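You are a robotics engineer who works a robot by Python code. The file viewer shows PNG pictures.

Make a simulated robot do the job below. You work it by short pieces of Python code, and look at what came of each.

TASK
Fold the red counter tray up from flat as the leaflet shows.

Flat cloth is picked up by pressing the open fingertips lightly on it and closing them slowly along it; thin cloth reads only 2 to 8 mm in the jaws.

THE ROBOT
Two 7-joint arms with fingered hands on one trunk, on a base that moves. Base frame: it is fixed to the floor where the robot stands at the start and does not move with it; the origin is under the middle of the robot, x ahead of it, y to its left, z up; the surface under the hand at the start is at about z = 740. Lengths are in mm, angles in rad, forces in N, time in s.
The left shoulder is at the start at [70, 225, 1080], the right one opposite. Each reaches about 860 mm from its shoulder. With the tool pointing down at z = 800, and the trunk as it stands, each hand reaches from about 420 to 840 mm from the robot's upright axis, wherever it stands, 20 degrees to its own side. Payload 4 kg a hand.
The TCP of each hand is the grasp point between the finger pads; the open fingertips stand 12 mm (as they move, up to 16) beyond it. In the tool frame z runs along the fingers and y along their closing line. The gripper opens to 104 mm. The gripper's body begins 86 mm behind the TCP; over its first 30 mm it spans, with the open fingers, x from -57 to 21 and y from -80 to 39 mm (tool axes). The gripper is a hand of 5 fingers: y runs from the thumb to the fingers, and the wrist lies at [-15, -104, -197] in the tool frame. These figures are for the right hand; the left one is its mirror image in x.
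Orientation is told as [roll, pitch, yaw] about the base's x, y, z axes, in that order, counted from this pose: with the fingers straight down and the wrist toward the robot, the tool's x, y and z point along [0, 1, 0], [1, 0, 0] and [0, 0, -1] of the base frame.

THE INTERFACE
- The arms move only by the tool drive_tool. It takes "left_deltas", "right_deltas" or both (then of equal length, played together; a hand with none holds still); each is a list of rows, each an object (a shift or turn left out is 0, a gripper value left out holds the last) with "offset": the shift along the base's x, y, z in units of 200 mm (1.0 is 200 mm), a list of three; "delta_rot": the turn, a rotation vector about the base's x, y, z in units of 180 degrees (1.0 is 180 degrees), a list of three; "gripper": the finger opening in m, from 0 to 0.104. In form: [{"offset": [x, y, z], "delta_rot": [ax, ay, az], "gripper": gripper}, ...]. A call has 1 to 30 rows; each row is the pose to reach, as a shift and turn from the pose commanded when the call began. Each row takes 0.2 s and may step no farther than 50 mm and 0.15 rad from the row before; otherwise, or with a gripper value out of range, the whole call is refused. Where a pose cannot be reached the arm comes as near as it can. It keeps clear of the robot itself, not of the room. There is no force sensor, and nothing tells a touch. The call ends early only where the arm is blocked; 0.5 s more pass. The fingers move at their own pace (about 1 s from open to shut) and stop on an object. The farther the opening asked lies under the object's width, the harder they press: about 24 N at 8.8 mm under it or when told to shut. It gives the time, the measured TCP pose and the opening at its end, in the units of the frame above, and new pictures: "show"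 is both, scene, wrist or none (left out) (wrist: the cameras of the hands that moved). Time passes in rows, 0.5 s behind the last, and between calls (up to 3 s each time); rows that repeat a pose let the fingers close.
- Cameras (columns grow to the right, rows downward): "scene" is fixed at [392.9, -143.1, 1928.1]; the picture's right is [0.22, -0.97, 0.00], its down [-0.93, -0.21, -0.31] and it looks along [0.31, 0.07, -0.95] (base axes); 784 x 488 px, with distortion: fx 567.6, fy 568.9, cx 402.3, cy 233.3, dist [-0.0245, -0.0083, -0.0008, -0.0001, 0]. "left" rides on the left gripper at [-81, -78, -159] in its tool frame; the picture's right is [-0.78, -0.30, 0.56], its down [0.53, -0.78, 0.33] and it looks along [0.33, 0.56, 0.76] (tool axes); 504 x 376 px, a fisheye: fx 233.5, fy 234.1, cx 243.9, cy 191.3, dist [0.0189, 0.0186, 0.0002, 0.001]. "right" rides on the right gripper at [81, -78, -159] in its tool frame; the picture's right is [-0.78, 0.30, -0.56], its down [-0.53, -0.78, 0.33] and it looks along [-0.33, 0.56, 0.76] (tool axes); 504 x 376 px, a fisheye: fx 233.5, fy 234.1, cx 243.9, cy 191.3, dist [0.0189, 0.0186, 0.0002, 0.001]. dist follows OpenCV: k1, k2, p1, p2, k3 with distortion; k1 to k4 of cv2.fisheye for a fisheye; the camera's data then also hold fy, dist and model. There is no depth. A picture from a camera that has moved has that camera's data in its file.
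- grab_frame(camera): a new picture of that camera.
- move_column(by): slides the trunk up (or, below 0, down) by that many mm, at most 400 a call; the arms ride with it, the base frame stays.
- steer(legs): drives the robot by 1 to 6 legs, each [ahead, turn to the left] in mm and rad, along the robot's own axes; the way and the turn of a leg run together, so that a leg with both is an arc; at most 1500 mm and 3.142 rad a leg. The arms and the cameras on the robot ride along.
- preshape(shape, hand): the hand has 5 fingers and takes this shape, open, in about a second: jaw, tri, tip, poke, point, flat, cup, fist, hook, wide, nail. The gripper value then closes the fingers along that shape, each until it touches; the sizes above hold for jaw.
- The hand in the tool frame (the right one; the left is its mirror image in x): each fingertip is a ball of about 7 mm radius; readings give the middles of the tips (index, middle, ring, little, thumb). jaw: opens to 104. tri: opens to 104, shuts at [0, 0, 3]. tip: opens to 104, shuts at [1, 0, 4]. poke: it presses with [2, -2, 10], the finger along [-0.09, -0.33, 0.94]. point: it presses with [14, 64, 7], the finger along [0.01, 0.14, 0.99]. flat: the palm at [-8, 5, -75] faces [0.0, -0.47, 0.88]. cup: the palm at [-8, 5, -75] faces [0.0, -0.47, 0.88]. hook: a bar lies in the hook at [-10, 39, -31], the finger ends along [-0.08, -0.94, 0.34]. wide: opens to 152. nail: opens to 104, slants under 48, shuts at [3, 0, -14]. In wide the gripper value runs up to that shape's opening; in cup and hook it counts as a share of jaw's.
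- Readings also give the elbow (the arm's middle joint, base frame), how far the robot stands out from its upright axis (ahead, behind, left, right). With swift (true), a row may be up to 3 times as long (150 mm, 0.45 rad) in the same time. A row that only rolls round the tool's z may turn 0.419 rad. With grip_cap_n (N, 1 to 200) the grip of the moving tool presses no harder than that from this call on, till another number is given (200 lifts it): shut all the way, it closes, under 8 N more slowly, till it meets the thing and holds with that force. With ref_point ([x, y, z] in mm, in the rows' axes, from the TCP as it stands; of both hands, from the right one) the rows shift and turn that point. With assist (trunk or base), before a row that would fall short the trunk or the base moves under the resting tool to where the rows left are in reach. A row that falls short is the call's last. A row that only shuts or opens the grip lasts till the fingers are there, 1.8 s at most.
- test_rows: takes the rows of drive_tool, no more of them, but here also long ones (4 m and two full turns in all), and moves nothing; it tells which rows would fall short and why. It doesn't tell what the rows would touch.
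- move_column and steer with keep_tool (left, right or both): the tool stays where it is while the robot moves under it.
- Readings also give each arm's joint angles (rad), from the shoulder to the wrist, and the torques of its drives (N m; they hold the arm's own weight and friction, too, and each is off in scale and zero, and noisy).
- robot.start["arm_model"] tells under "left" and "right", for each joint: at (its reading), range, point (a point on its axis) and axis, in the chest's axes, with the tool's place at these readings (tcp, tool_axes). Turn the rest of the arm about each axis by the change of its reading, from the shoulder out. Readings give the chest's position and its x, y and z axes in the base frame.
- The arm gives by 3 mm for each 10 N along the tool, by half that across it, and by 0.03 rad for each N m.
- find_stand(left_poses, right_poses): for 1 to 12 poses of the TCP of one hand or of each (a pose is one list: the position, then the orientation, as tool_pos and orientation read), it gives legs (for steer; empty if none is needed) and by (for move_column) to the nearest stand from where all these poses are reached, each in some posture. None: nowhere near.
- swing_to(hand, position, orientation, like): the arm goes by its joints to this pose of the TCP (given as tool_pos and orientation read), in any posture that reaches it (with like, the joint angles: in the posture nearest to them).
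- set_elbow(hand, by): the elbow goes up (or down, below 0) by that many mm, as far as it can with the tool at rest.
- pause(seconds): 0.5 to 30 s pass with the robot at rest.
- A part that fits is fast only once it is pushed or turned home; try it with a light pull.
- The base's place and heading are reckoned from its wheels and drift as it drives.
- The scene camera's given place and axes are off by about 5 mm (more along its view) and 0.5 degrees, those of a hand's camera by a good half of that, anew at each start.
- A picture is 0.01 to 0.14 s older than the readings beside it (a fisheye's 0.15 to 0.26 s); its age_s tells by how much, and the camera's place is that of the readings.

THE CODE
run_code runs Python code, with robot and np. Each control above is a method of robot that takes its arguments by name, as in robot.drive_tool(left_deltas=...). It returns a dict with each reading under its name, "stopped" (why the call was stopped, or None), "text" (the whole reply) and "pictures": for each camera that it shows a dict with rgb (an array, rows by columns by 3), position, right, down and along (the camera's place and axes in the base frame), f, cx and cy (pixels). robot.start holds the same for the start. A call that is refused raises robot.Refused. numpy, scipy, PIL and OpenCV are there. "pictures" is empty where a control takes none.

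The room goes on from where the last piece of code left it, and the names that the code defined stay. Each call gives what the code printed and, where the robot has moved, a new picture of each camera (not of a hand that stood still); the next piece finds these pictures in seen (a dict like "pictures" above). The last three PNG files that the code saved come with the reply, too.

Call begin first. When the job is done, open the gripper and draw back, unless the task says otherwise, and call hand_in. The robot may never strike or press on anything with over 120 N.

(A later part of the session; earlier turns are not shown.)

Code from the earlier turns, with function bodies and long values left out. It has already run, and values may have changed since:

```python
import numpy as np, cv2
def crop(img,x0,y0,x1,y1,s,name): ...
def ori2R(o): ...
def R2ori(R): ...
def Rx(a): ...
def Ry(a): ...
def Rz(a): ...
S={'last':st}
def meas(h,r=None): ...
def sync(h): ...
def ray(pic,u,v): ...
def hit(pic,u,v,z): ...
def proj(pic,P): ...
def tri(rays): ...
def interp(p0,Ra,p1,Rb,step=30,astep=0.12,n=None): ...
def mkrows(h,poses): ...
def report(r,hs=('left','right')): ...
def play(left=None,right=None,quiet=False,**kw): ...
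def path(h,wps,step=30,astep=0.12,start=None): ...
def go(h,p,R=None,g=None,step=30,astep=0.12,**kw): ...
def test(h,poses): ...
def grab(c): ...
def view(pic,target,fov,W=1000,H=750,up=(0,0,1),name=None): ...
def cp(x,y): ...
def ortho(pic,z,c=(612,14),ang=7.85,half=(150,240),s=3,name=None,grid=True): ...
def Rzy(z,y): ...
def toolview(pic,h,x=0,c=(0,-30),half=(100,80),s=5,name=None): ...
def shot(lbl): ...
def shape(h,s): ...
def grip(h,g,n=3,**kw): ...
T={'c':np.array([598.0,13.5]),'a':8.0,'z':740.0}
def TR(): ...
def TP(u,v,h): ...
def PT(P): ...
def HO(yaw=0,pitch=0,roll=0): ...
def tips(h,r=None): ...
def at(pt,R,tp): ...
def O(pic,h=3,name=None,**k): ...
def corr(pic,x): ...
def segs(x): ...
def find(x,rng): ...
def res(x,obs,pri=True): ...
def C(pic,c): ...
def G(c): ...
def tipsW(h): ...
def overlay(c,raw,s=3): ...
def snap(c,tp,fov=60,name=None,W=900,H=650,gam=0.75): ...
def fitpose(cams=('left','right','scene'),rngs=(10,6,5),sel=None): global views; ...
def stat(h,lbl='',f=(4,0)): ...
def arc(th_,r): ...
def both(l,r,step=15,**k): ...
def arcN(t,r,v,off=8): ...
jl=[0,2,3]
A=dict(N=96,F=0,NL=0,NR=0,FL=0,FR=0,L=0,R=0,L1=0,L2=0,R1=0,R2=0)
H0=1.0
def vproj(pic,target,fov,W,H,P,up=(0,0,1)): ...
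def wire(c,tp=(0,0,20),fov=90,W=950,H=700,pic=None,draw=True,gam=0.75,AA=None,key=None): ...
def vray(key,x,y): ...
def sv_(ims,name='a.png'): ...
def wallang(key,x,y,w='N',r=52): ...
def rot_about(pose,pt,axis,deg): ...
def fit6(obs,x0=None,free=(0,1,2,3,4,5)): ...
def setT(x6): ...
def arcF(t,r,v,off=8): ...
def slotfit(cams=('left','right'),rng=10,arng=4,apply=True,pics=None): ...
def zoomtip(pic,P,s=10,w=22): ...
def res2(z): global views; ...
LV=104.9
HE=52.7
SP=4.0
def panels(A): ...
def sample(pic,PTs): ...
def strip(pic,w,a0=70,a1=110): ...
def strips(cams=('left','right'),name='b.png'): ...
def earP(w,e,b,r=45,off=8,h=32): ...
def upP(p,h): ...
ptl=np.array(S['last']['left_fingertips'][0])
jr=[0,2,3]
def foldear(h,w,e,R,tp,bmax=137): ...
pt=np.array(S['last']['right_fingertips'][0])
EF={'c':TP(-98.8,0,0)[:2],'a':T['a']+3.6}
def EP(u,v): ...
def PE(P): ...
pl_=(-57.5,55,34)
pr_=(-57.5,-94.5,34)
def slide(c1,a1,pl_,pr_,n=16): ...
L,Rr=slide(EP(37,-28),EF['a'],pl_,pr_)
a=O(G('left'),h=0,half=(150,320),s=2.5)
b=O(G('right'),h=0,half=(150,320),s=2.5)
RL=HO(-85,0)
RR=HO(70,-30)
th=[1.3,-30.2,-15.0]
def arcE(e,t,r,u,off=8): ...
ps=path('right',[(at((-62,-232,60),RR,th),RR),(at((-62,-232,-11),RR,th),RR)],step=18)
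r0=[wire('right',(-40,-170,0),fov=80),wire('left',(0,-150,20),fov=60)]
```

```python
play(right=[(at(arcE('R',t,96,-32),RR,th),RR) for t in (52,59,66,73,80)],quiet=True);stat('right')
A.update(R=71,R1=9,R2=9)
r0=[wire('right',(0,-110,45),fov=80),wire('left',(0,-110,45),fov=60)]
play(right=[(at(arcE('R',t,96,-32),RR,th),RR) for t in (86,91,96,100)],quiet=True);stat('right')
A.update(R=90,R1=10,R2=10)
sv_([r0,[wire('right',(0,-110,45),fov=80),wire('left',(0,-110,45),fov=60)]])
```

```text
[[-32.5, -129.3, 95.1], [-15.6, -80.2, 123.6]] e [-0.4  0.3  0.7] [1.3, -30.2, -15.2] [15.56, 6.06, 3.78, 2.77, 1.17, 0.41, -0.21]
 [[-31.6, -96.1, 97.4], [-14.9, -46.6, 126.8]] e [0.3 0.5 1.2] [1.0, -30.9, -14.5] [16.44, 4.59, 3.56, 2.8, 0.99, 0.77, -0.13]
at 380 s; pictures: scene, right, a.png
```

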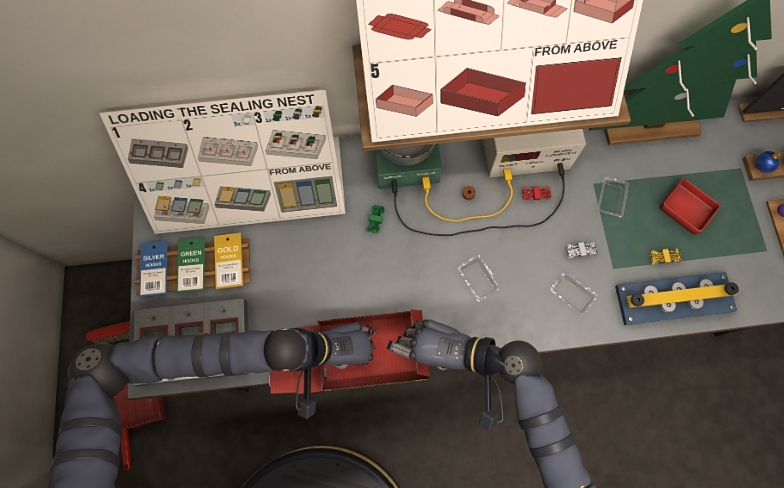

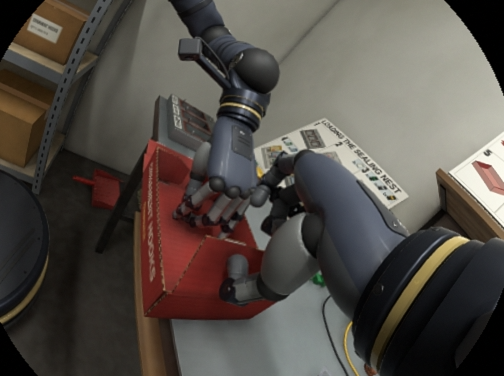

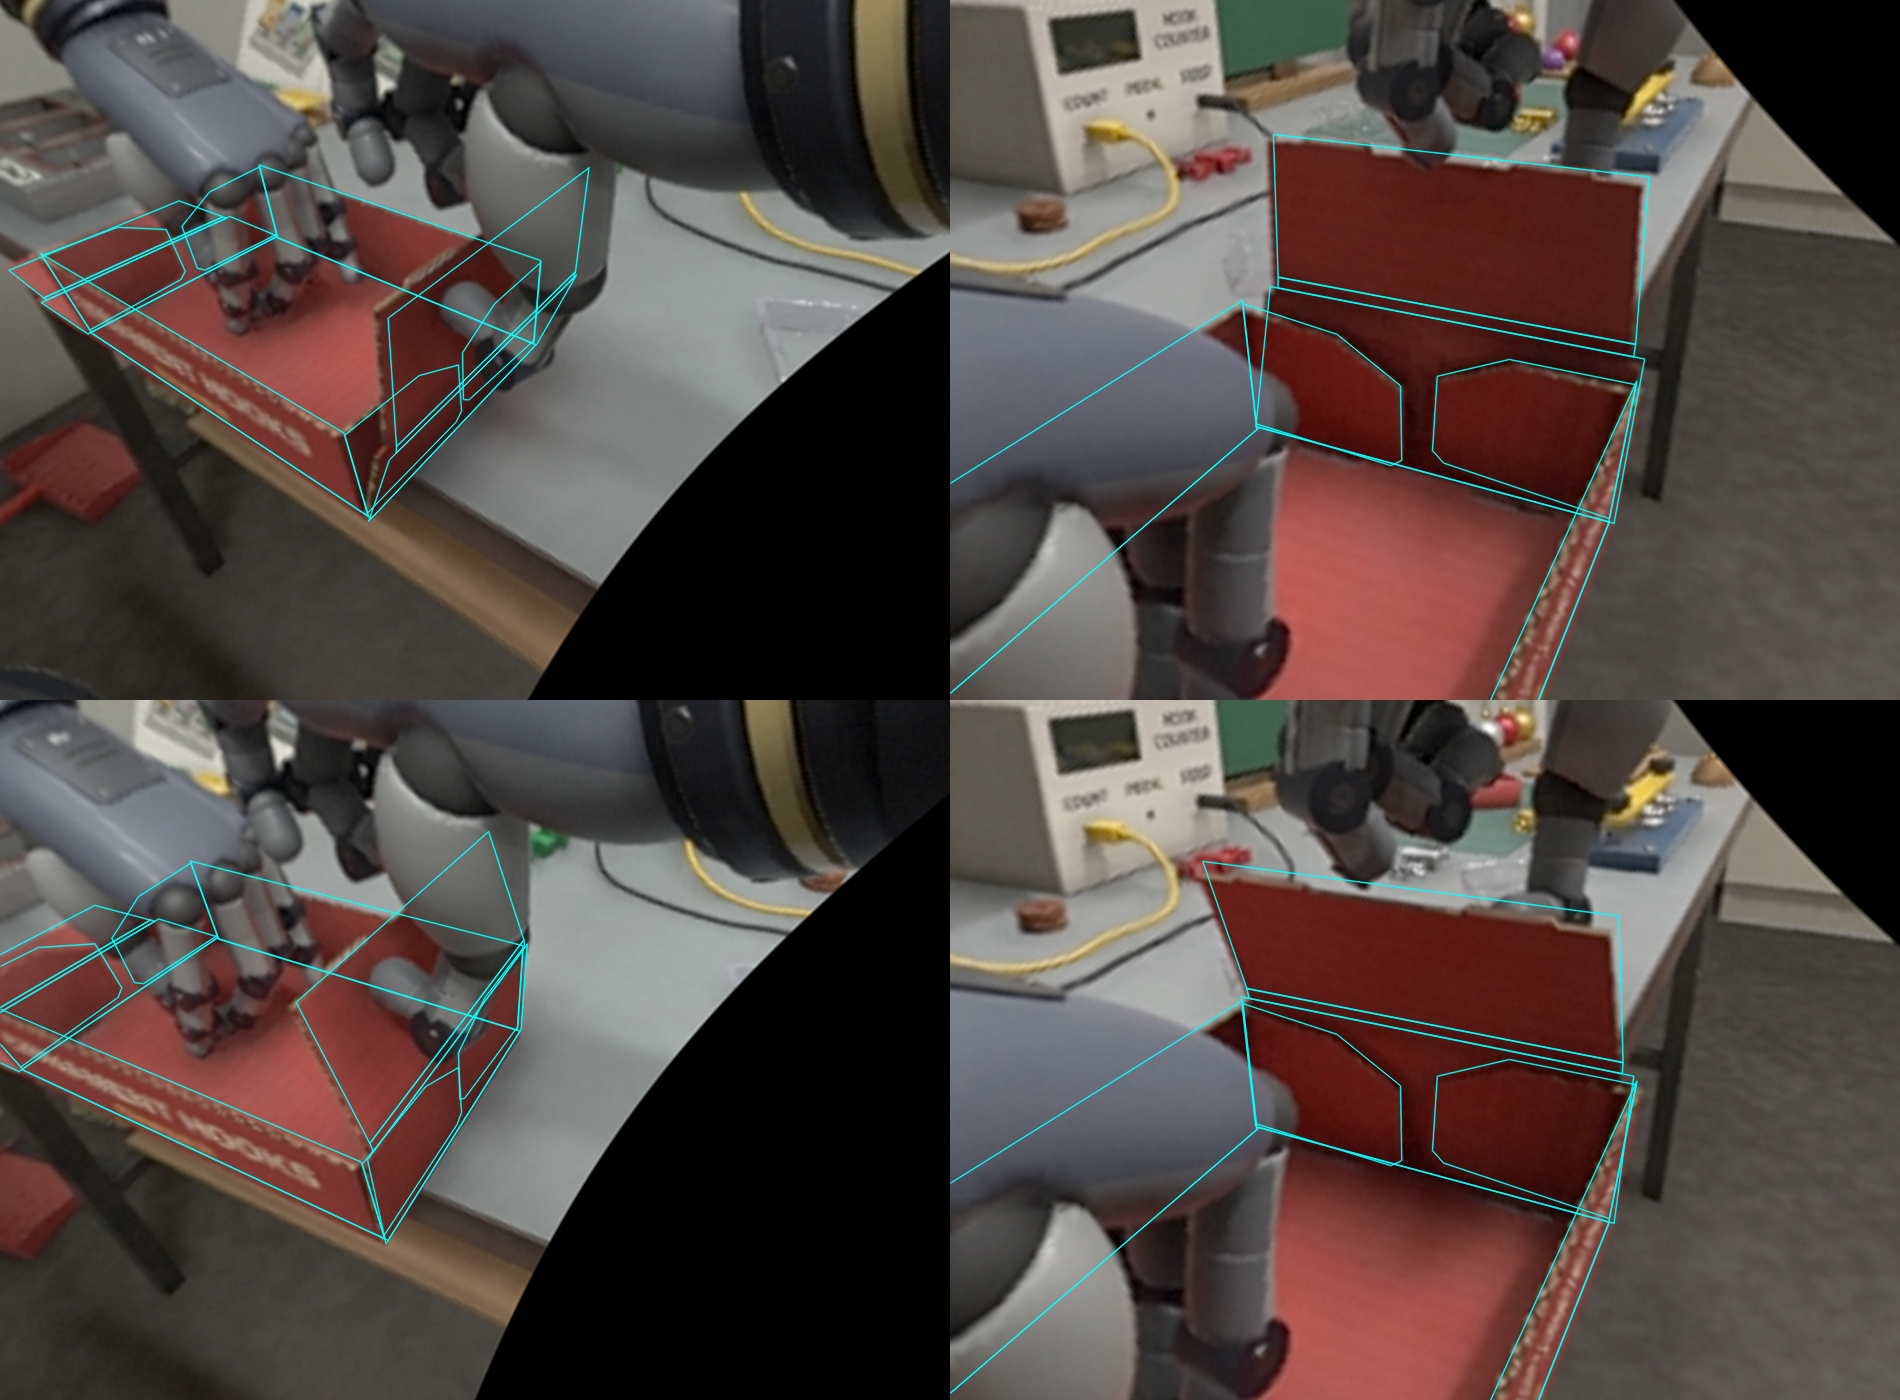

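```python
S['last']=robot.pause(seconds=1.0)
play(right=[(at(arcE('R',t,96,-32),RR,th),RR) for t in (92,84,76,68,60,52,44,38)],quiet=True)
A.update(R=55,R1=2,R2=2)
sv_([[wire('right',(0,-120,35),fov=80),wire('left',(0,-120,35),fov=60)]])
```

```text
at 383 s; pictures: scene, right, a.png
```

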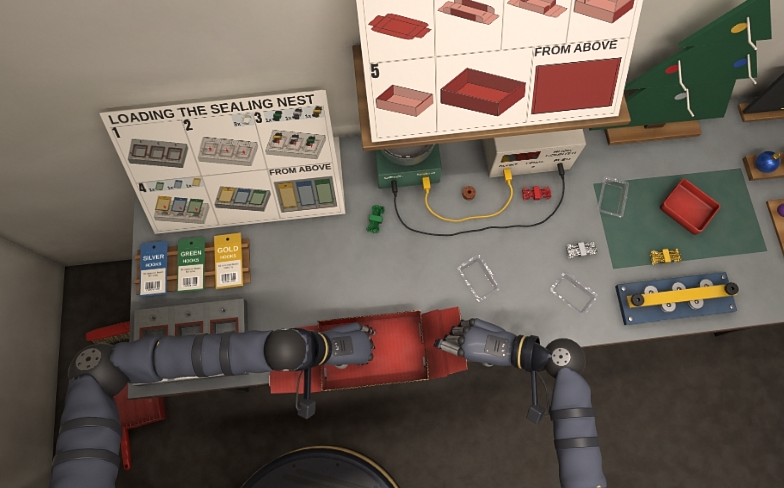

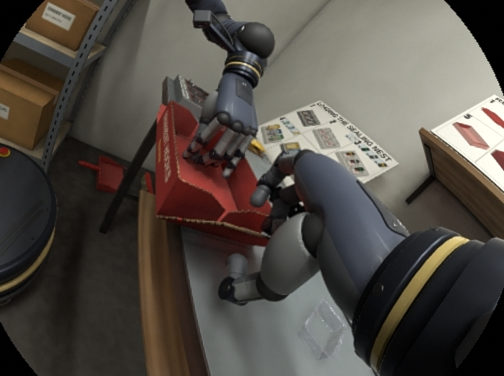

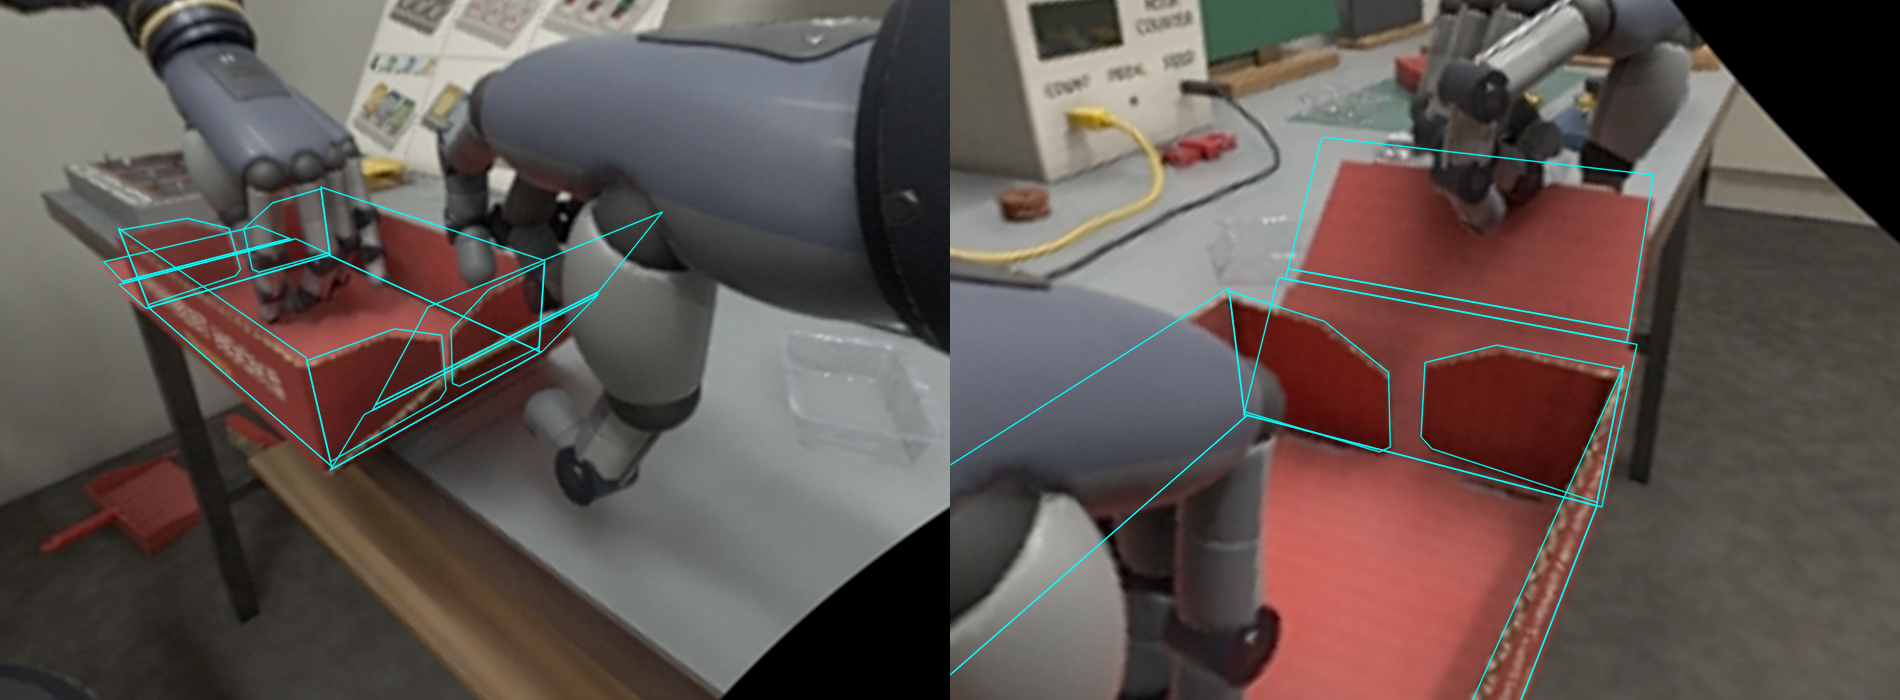

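```python
A.update(R=47,R1=1,R2=1)
play(right=path('right',[(at((-32,-215,80),RR,th),RR),(at((-32,-225,130),RR,th),RR),(TP(-15,-150,160),HO(75,0))],step=15),quiet=True)
play(left=path('left',[(at((-10,35,30),RL,jl),RL),(at((-10,45,110),RL,jl),RL),(TP(-50,200,140),HO(-70,-10))],step=15),quiet=True)
shape('right','jaw');grip('right',2,8)
shape('left','nail');grip('left',45,5);print(S['last']['left_fingertips'])
thl=np.array(S['last']['left_fingertips'][4])
RR=HO(75,0);RL=HO(-70,-30)
play(right=path('right',[(at((-12,-35,120),RR,jr),RR),(at((-12,-35,14),RR,jr),RR)],step=18),quiet=True)
go('right',at((-12,-35,3),RR,jr),RR,step=3,quiet=True);stat('right',f=(0,1,2,3,4))
ps=path('left',[(at((-62,232,60),RL,thl),RL),(at((-62,232,-11),RL,thl),RL)],step=18)
test('left',ps+[(at(arcE('L',t,96,-40),RL,thl),RL) for t in (0,30,60,100)])
play(left=ps[:-4]);stat('left')
slotfit(cams=('right',),apply=False)
sv_([[wire('right',(0,120,20),fov=80),wire('left',(0,150,0),fov=90)]])
```

```text
[[-0.4, 30.4, -13.7], [9.3, -4.2, -46.9], [25.0, -6.2, -56.3], [36.1, -7.9, -61.7], [-1.0, -29.4, -14.7]]
 [[-15.5, -32.0, 10.0], [1.8, -37.2, 11.2], [16.7, -38.0, 13.9], [32.3, -41.5, 26.8], [-8.6, -35.9, 14.3]] e [2.  1.7 8.2] [5.7, 1.8, 4.2] [13.58, 3.06, 0.7, 0.04, -0.47, 0.23, -0.38]
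every row is in reach
left fingertips at the last pose, as now bent (base frame): [[465.0, -18.0, 866.0], [443.0, 23.0, 877.0], [451.0, 39.0, 883.0], [457.0, 49.0, 888.0], [431.0, 22.0, 836.0]]
left pos [385.9 118.1 800.6] err [-0.8  1.1 -1.4] aerr [0.1 0.1 0.1] open 45.0 q [0.501, 1.281, -1.124, 2.409, 0.164, -0.321, 0.852] elb [130.7, 537.2, 990.7]
 [[-62.5, 233.3, 58.7], [-43.9, 184.4, 87.6]] e [-0.4  1.3 -1.4] [-1.0, -29.4, -14.7] [6.61, 6.83, 5.02, 4.57, -0.38, 0.68, 0.01]
slotfit (np.float64(1.5), np.float64(-0.5), np.float64(-1.5), [0.12, 0.25, 0.08, 0.16])
at 406 s; pictures: scene, right, left, a.png
```

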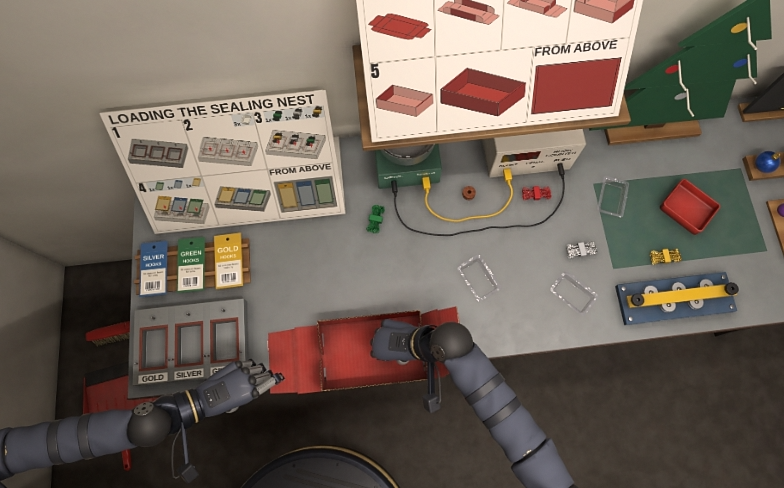

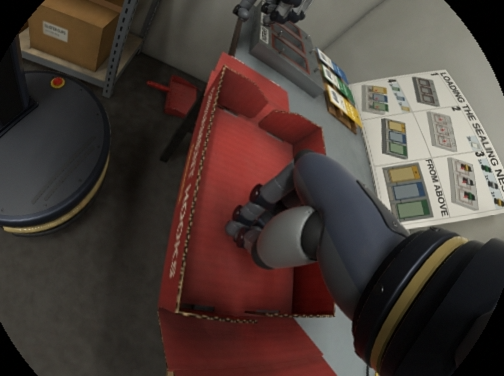

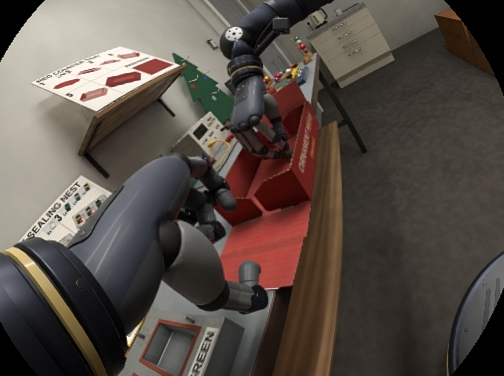

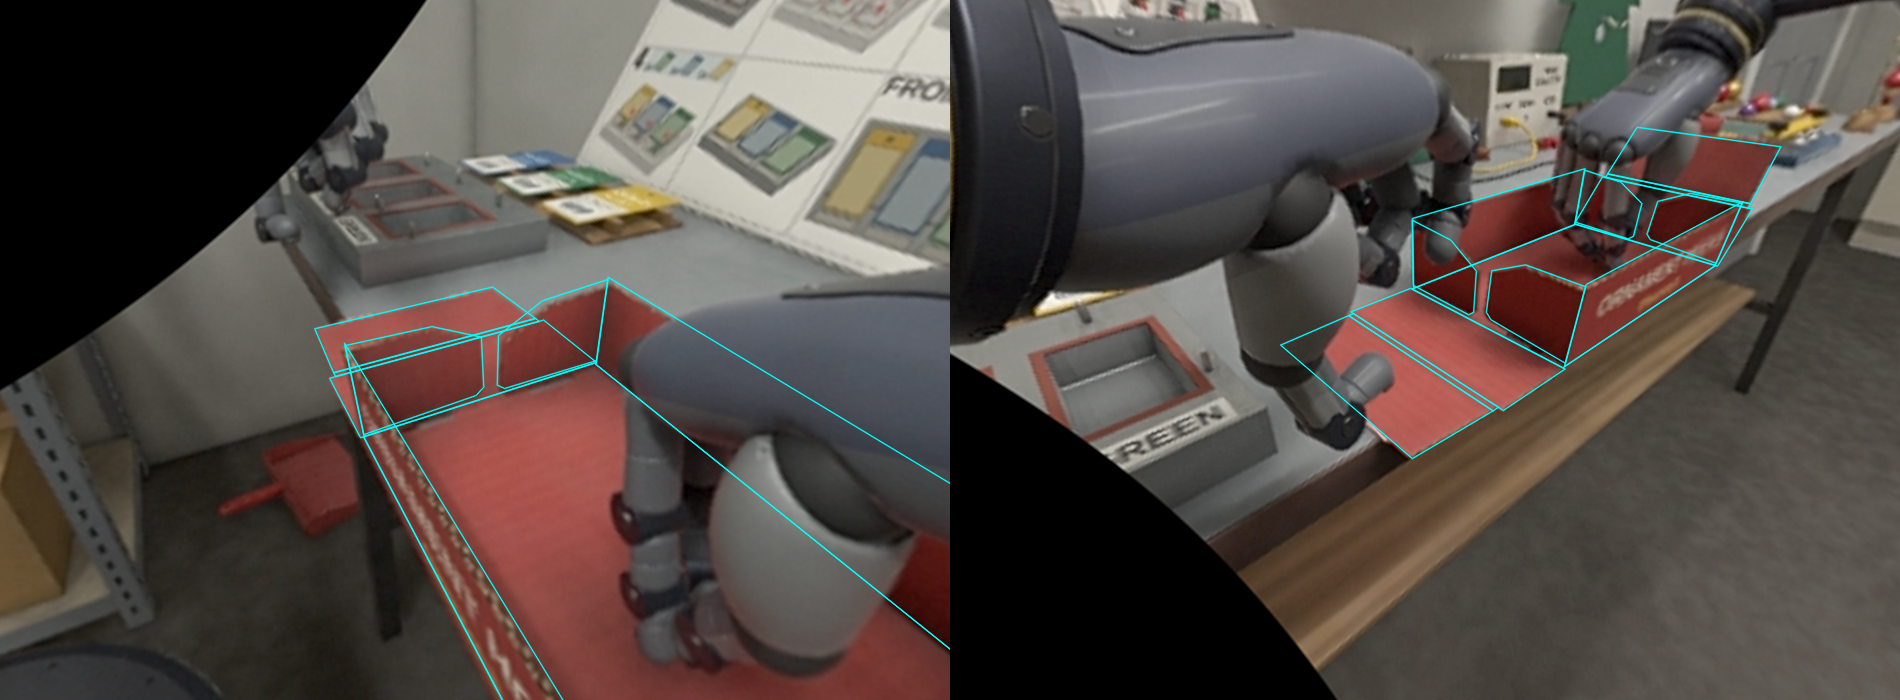

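```python
play(left=path('left',[(at((-62,231,-11),RL,thl),RL)],step=12),quiet=True);stat('left')
play(left=path('left',[(at((-51,201,-11),RL,thl),RL)],step=6),quiet=True);stat('left')
play(left=[(at(arcE('L',t,96,u),RL,thl),RL) for t,u in ((0,-51),(5,-51),(10,-51),(16,-49),(22,-46),(29,-43),(36,-40),(45,-38))],quiet=True);stat('left')
A.update(L=38,L1=7,L2=7)
sv_([[wire('right',(0,130,40),fov=60),wire('left',(0,130,30),fov=80)]])
```

```text
[[-62.1, 233.7, -12.1], [-43.6, 184.8, 16.8]] e [-0.   2.7 -1.2] [-1.0, -29.4, -14.7] [6.39, 7.33, 4.13, 6.09, -0.15, 0.57, -0.02]
 [[-52.2, 201.0, -10.3], [-33.6, 152.1, 18.6]] e [-1.1  0.1  0.6] [-1.0, -29.4, -14.7] [7.0, 6.35, 4.85, 5.27, -0.37, 0.68, 0.0]
 [[-38.3, 179.7, 61.3], [-19.4, 129.3, 90.5]] e [ 0.1 -0.2 -1.7] [-0.8, -30.9, -15.1] [9.22, 4.67, 6.15, 4.51, -0.38, 0.73, 0.0]
at 412 s; pictures: scene, left, a.png
```

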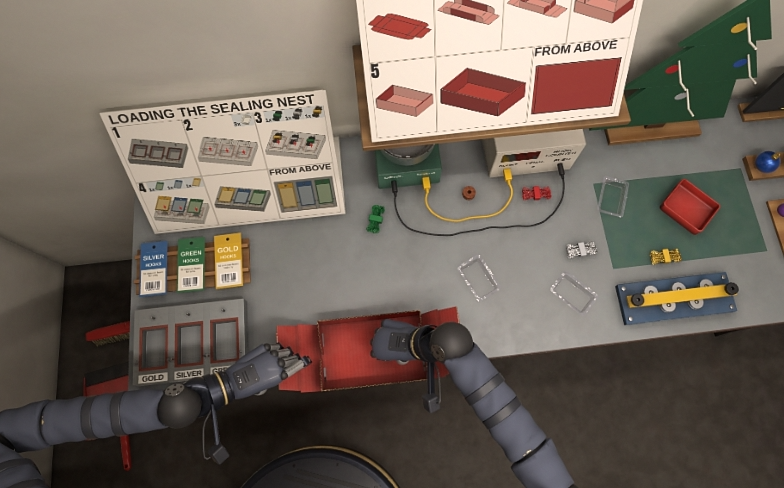

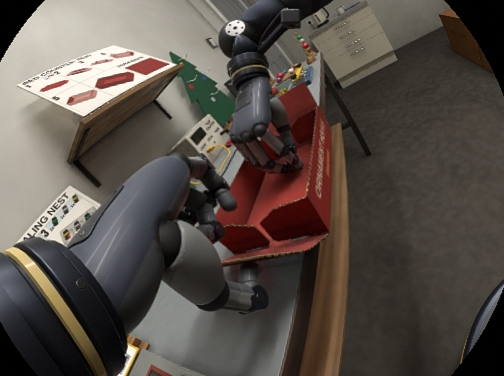

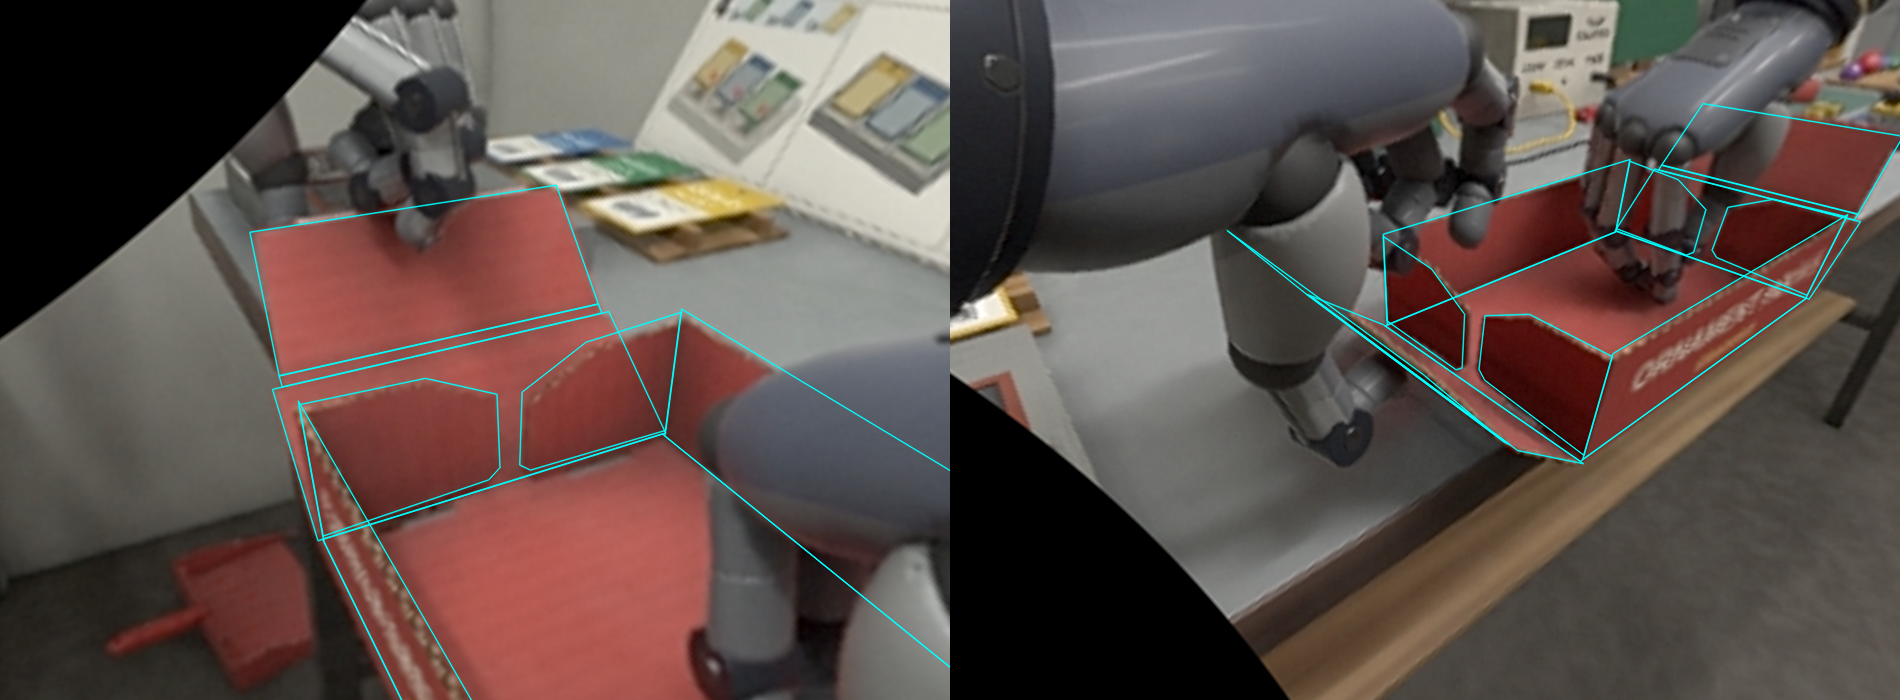

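```python
play(left=[(at(arcE('L',t,96,-32),RL,thl),RL) for t in (52,59,66,73,80,86,91,96,100)],quiet=True);stat('left')
S['last']=robot.pause(seconds=1.0)
A.update(L=90,L1=10,L2=10)
r0=[wire('right',(0,110,45),fov=60),wire('left',(0,110,45),fov=80)]
play(left=[(at(arcE('L',t,96,-32),RL,thl),RL) for t in (92,84,76,68,60,52,46)],quiet=True)
play(left=path('left',[(at((-32,210,82),RL,thl),RL),(at((-32,220,135),RL,thl),RL)],step=15),quiet=True)
A.update(L=48,L1=1,L2=1)
sv_([r0,[wire('right',(0,110,45),fov=60),wire('left',(0,80,35),fov=70)]])
```

```text
[[-30.9, 99.4, 95.7], [-12.0, 48.9, 124.9]] e [ 1.5  1.8 -1. ] [-0.8, -30.9, -15.1] [11.64, 0.97, 6.58, 4.37, -0.64, 0.81, 0.09]
at 419 s; pictures: scene, left, a.png
```

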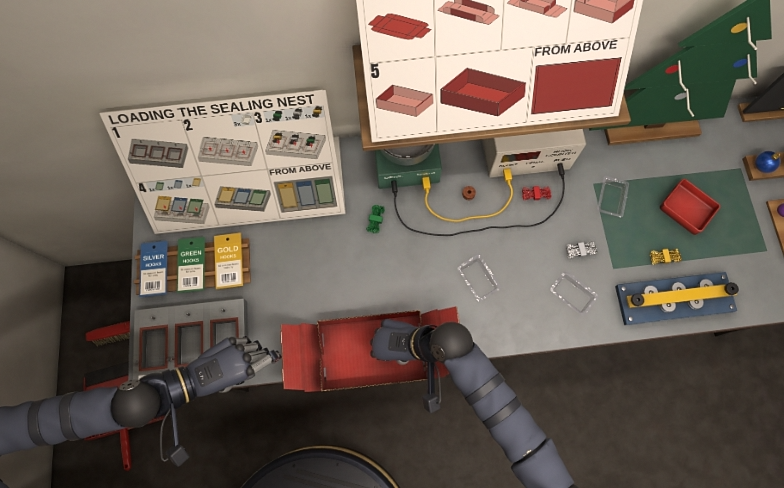

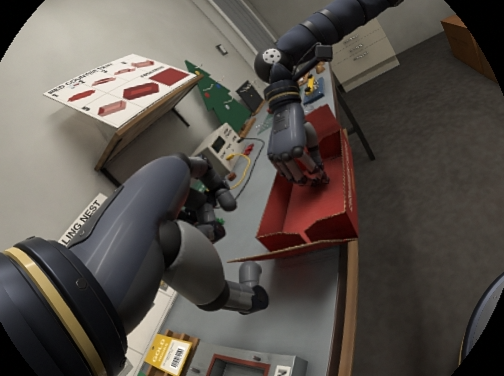

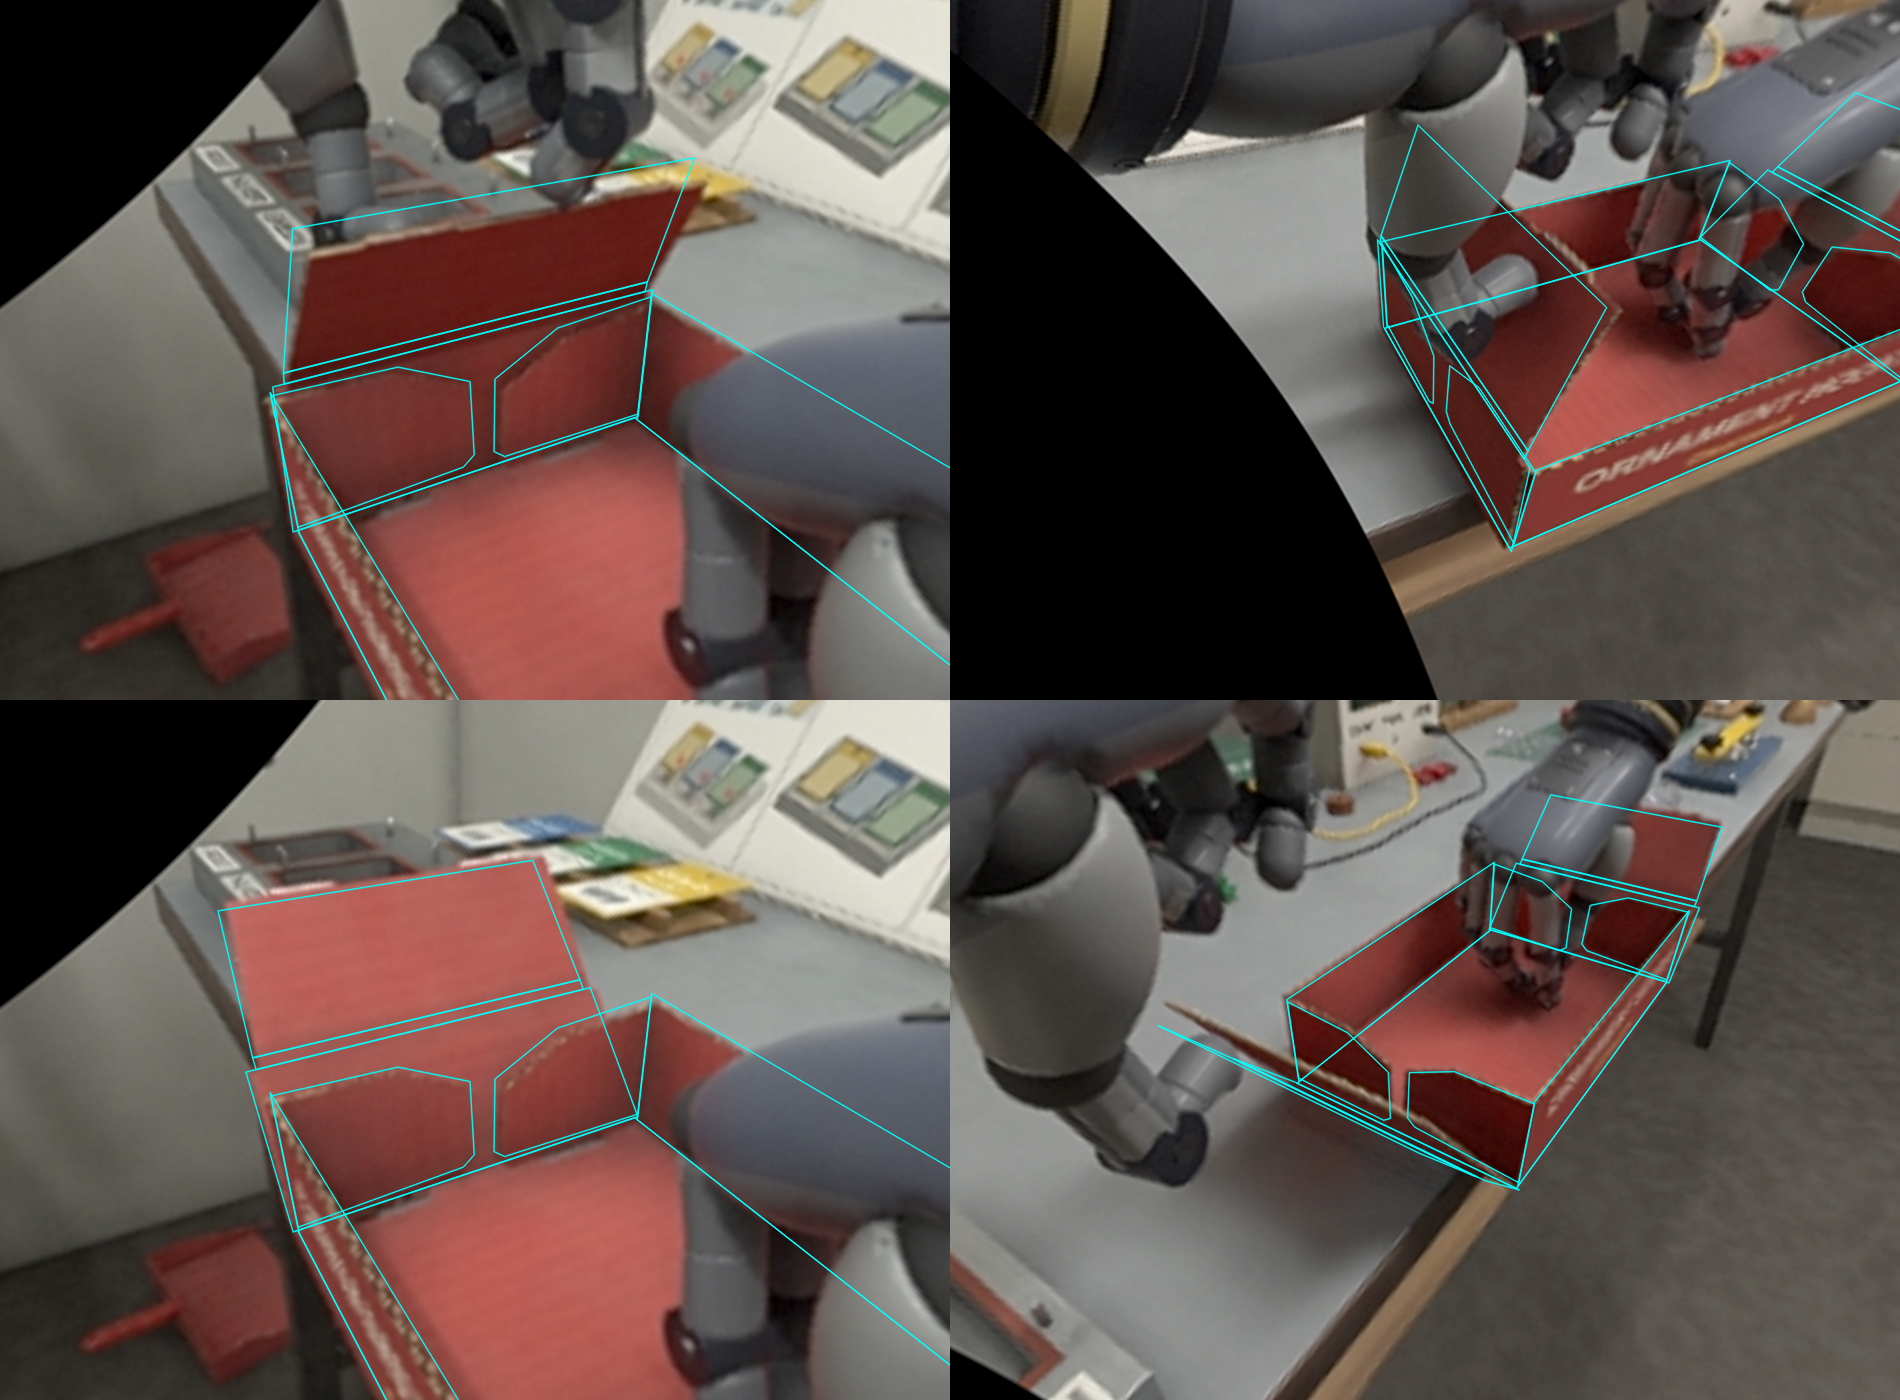

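```python
A.update(L=52,L1=1,L2=1)
play(right=path('right',[(at((-12,-35,30),RR,jr),RR),(at((-12,-35,120),RR,jr),RR),(TP(-10,-130,150),HO(60,10))],step=15),left=path('left',[(TP(-20,190,170),HO(-75,-10)),(TP(-10,130,150),HO(-80,10))],step=15),quiet=True)
shape('right','point');shape('left','point');S['last']=robot.pause(seconds=0.7)
pt=np.array(S['last']['right_fingertips'][0]);ptl=np.array(S['last']['left_fingertips'][0]);print(pt,ptl)
RL=HO(-90,15);RR=HO(60,15)
both([(at((35,55,100),RL,ptl),RL),(at((35,55,34),RL,ptl),RL),(at((50,55,34),RL,ptl),RL)],[(at((35,-55,100),RR,pt),RR),(at((35,-55,34),RR,pt),RR),(at((50,-55,34),RR,pt),RR)],step=15)
L,Rr=slide([580,-5],9,(57,55,34),(57,-55,34),n=22)
play(left=L,right=Rr)
both([(at((35,55,36),RL,ptl),RL),(at((0,60,110),RL,ptl),RL)],[(at((35,-55,36),RR,pt),RR),(at((0,-60,110),RR,pt),RR)],step=12,quiet=True)
slotfit(rng=14,arng=6)
sv_([[wire('right',(0,0,20),fov=80),wire('left',(0,0,20),fov=80)]])
```

```text
[13.  62.7  0.6] [-12.9  62.3  -0.1]
left pos [521.5  73.8 790.1] err [-0.6 -0.2  0.1] aerr [ 0.   0.3 -0.1] open 0.4 q [1.384, 0.574, -1.543, 1.641, 1.475, -1.131, -0.173] elb [351.8, 386.9, 1031.0]
right pos [ 570.5 -152.5  791. ] err [ 0.8 -0.2  0.2] aerr [ 0.1 -0.1 -0.2] open 96.2 q [1.26, 0.628, -1.311, 1.422, 1.545, -1.293, -0.663] elb [338.1, -401.3, 1006.7]
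left pos [619.2 119.1 788.2] err [-0.2 -0.2 -1.8] aerr [ 0.   0.3 -0.1] open 0.4 q [1.37, 0.466, -1.461, 1.173, 1.604, -1.194, -0.571] elb [369.3, 357.0, 1026.2]
right pos [ 648.3 -111.7  791.6] err [1.3 0.5 0.8] aerr [ 0.2 -0.  -0.2] open 96.2 q [1.323, 0.325, -1.288, 0.92, 1.553, -1.326, -0.864] elb [383.7, -312.6, 1010.0]
slotfit (np.float64(2.5), np.float64(-14.0), np.float64(0.75), [0.0, 0.0, 0.0, 0.0, 0.13, 0.0, 0.14, 0.22])
{'c': array([584.65930336, -18.43655061]), 'a': np.float64(9.75), 'z': 740.0}
at 437 s; pictures: scene, right, left, a.png
```

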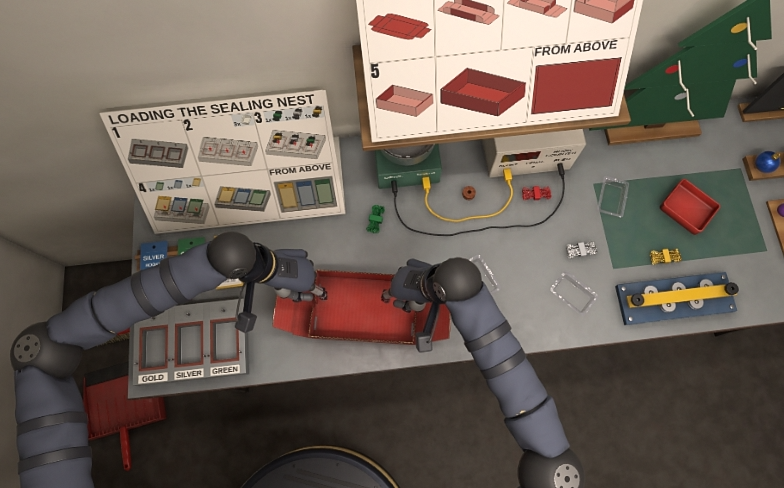

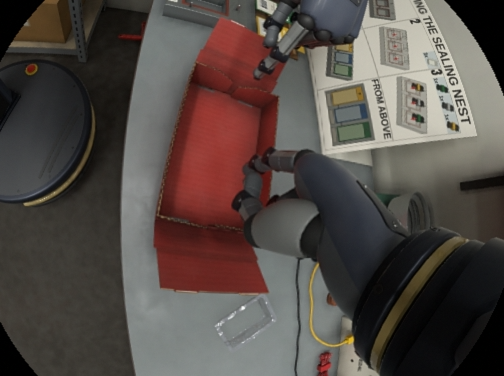

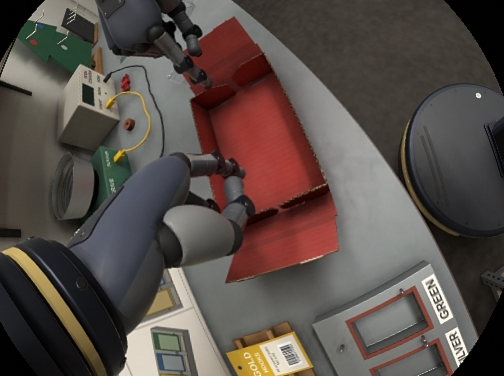

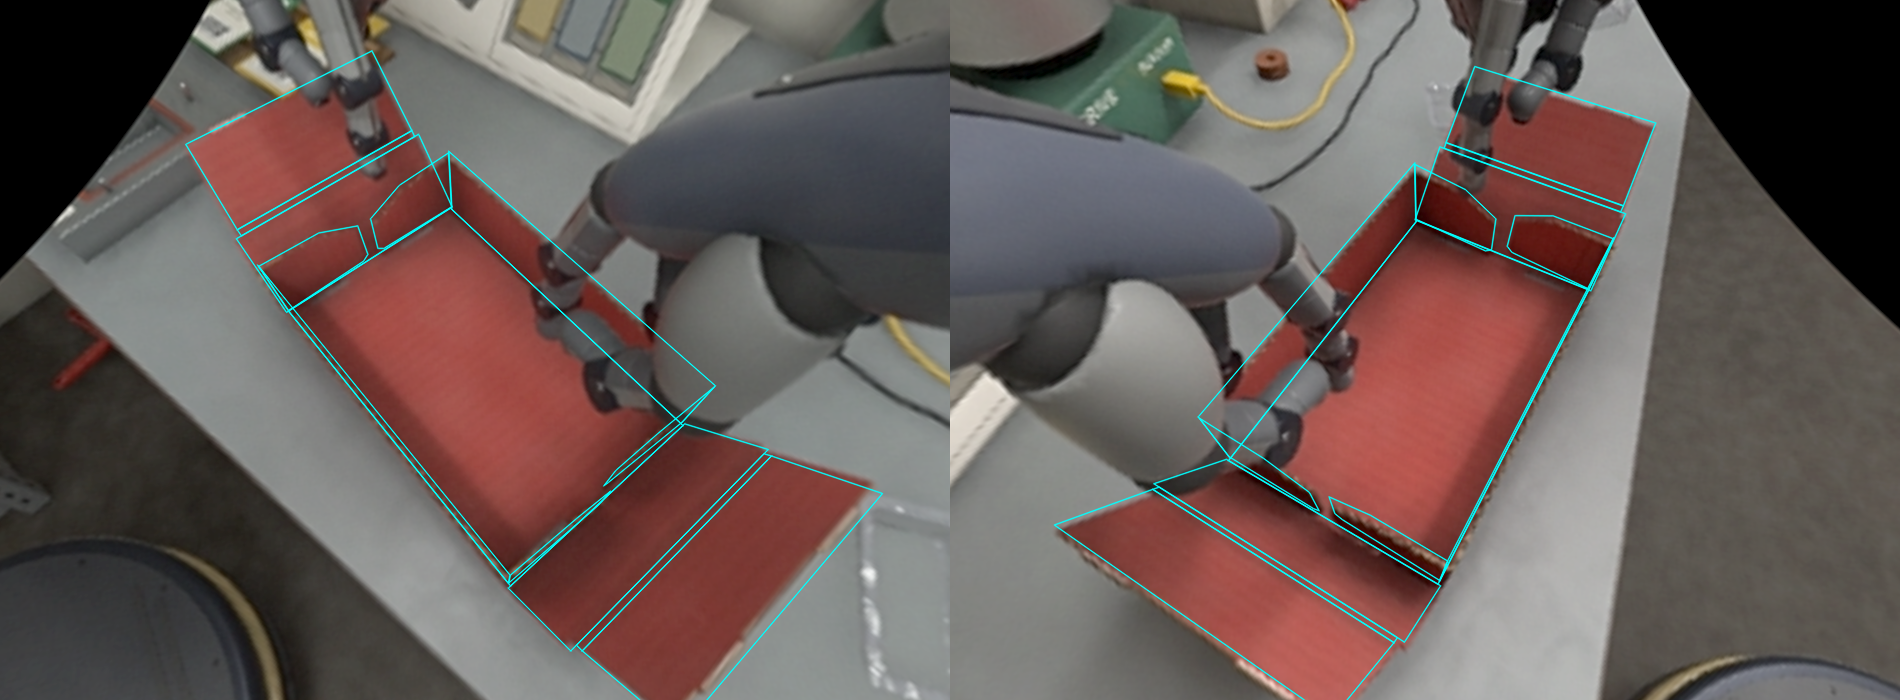

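```python
both([(TP(-15,200,170),HO(-90,-10))],[(TP(-12,-80,150),HO(75,0))],step=18,quiet=True)
shape('right','jaw');grip('right',2,8)
shape('left','jaw');grip('left',45,5);print(S['last']['left_fingertips'])
RR=HO(75,0)
play(right=path('right',[(at((-12,-35,120),RR,jr),RR),(at((-12,-35,14),RR,jr),RR)],step=18),quiet=True)
go('right',at((-12,-35,3),RR,jr),RR,step=3,quiet=True);stat('right',f=(0,1,2,3,4))
slotfit(cams=('right','left'),rng=6,arng=2)
def tipSH(th_,phi,r=40,off=7.8):
    t,p=np.radians(th_),np.radians(phi);a=t+p
    q=np.array([0,H0])+HE*np.array([np.cos(t),np.sin(t)])+SP*np.array([np.cos(t+p/2),np.sin(t+p/2)])
    return q+r*np.array([np.cos(a),np.sin(a)])+off*np.array([np.sin(a),-np.cos(a)])
def jawpose(e,tip,pitch,g,u=-15):
    sv=1 if e=='L' else -1;R=HO(-90*sv,pitch)
    return (at((u,sv*(LV+tip[0]),tip[1]),R,[0,g/2+7,3.3]),R,g)
def jaw2(e,tip,thumb,u=-15):
    d=np.array(tip)-thumb;g=np.hypot(*d)-14;pitch=-np.degrees(np.arctan2(d[1],-d[0]))
    return jawpose(e,tip,pitch,g,u)
stage1=lambda e:[jawpose(e,tipSH(t,p,42),-35,45) for t,p in ((42,5),(47,8),(52,12),(58,15),(64,17),(70,18),(76,19),(82,20),(88,21),(90,28),(90,36),(90,44),(90,52))]
s1=stage1('L');pre=jawpose('L',tipSH(42,5,42)+[18,0],-35,45);pre0=jawpose('L',tipSH(42,5,42)+[18,60],-35,45)
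test('left',[pre0,pre,s1[0],s1[6],s1[-1],jaw2('L',tipSH(90,90),(8.3,35)),jaw2('L',tipSH(90,170,34),(8.3,25))])
play(left=path('left',[pre0,pre],step=15));stat('left',f=(0,1,2,3,4))
sv_([[wire('right',(0,130,40),fov=70),wire('left',(0,120,35),fov=90)]])
```

```text
[[-5.1, 28.7, 4.3], [11.2, 28.8, 3.9], [27.1, 30.2, -0.4], [43.0, 31.8, -13.0], [-0.2, -30.5, 2.8]]
 [[-17.0, -30.9, 9.2], [-1.0, -35.6, 11.0], [16.2, -39.0, 13.9], [31.7, -41.2, 26.1], [-10.4, -36.4, 12.3]] e [1.4 2.  7.8] [6.7, 2.4, 4.6] [12.99, 1.31, 0.23, 0.47, -0.26, 0.0, -0.35]
slotfit (np.float64(-1.0), np.float64(1.5), np.float64(-0.75), [0.18, 0.22, 0.1, 0.04, 0.0, 0.0, 0.08, 0.0])
{'c': array([583.41972305, -17.12756602]), 'a': np.float64(9.0), 'z': 740.0}
every row is in reach
left fingertips at the last pose, as now bent (base frame): [[552.0, 51.0, 759.0], [569.0, 52.0, 759.0], [584.0, 54.0, 763.0], [601.0, 53.0, 775.0], [548.0, 109.0, 767.0]]
left pos [533.7 203.1 793. ] err [0.3 0.  2.8] aerr [ 0.1 -0.5  0.3] open 42.2 q [0.808, 0.956, -1.011, 1.382, 2.485, -1.049, -1.592] elb [223.9, 484.5, 951.3]
 [[-19.7, 199.3, 65.9], [-3.4, 199.5, 66.4], [12.4, 200.9, 70.9], [28.2, 206.9, 82.3], [-14.8, 244.9, 35.5]] e [ 0.3 -0.   2.8] [-5.1, 28.7, 4.3] [10.68, 5.4, 3.99, 2.02, -0.15, -0.06, -0.08]
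at 453 s; pictures: scene, right, left, a.png
```

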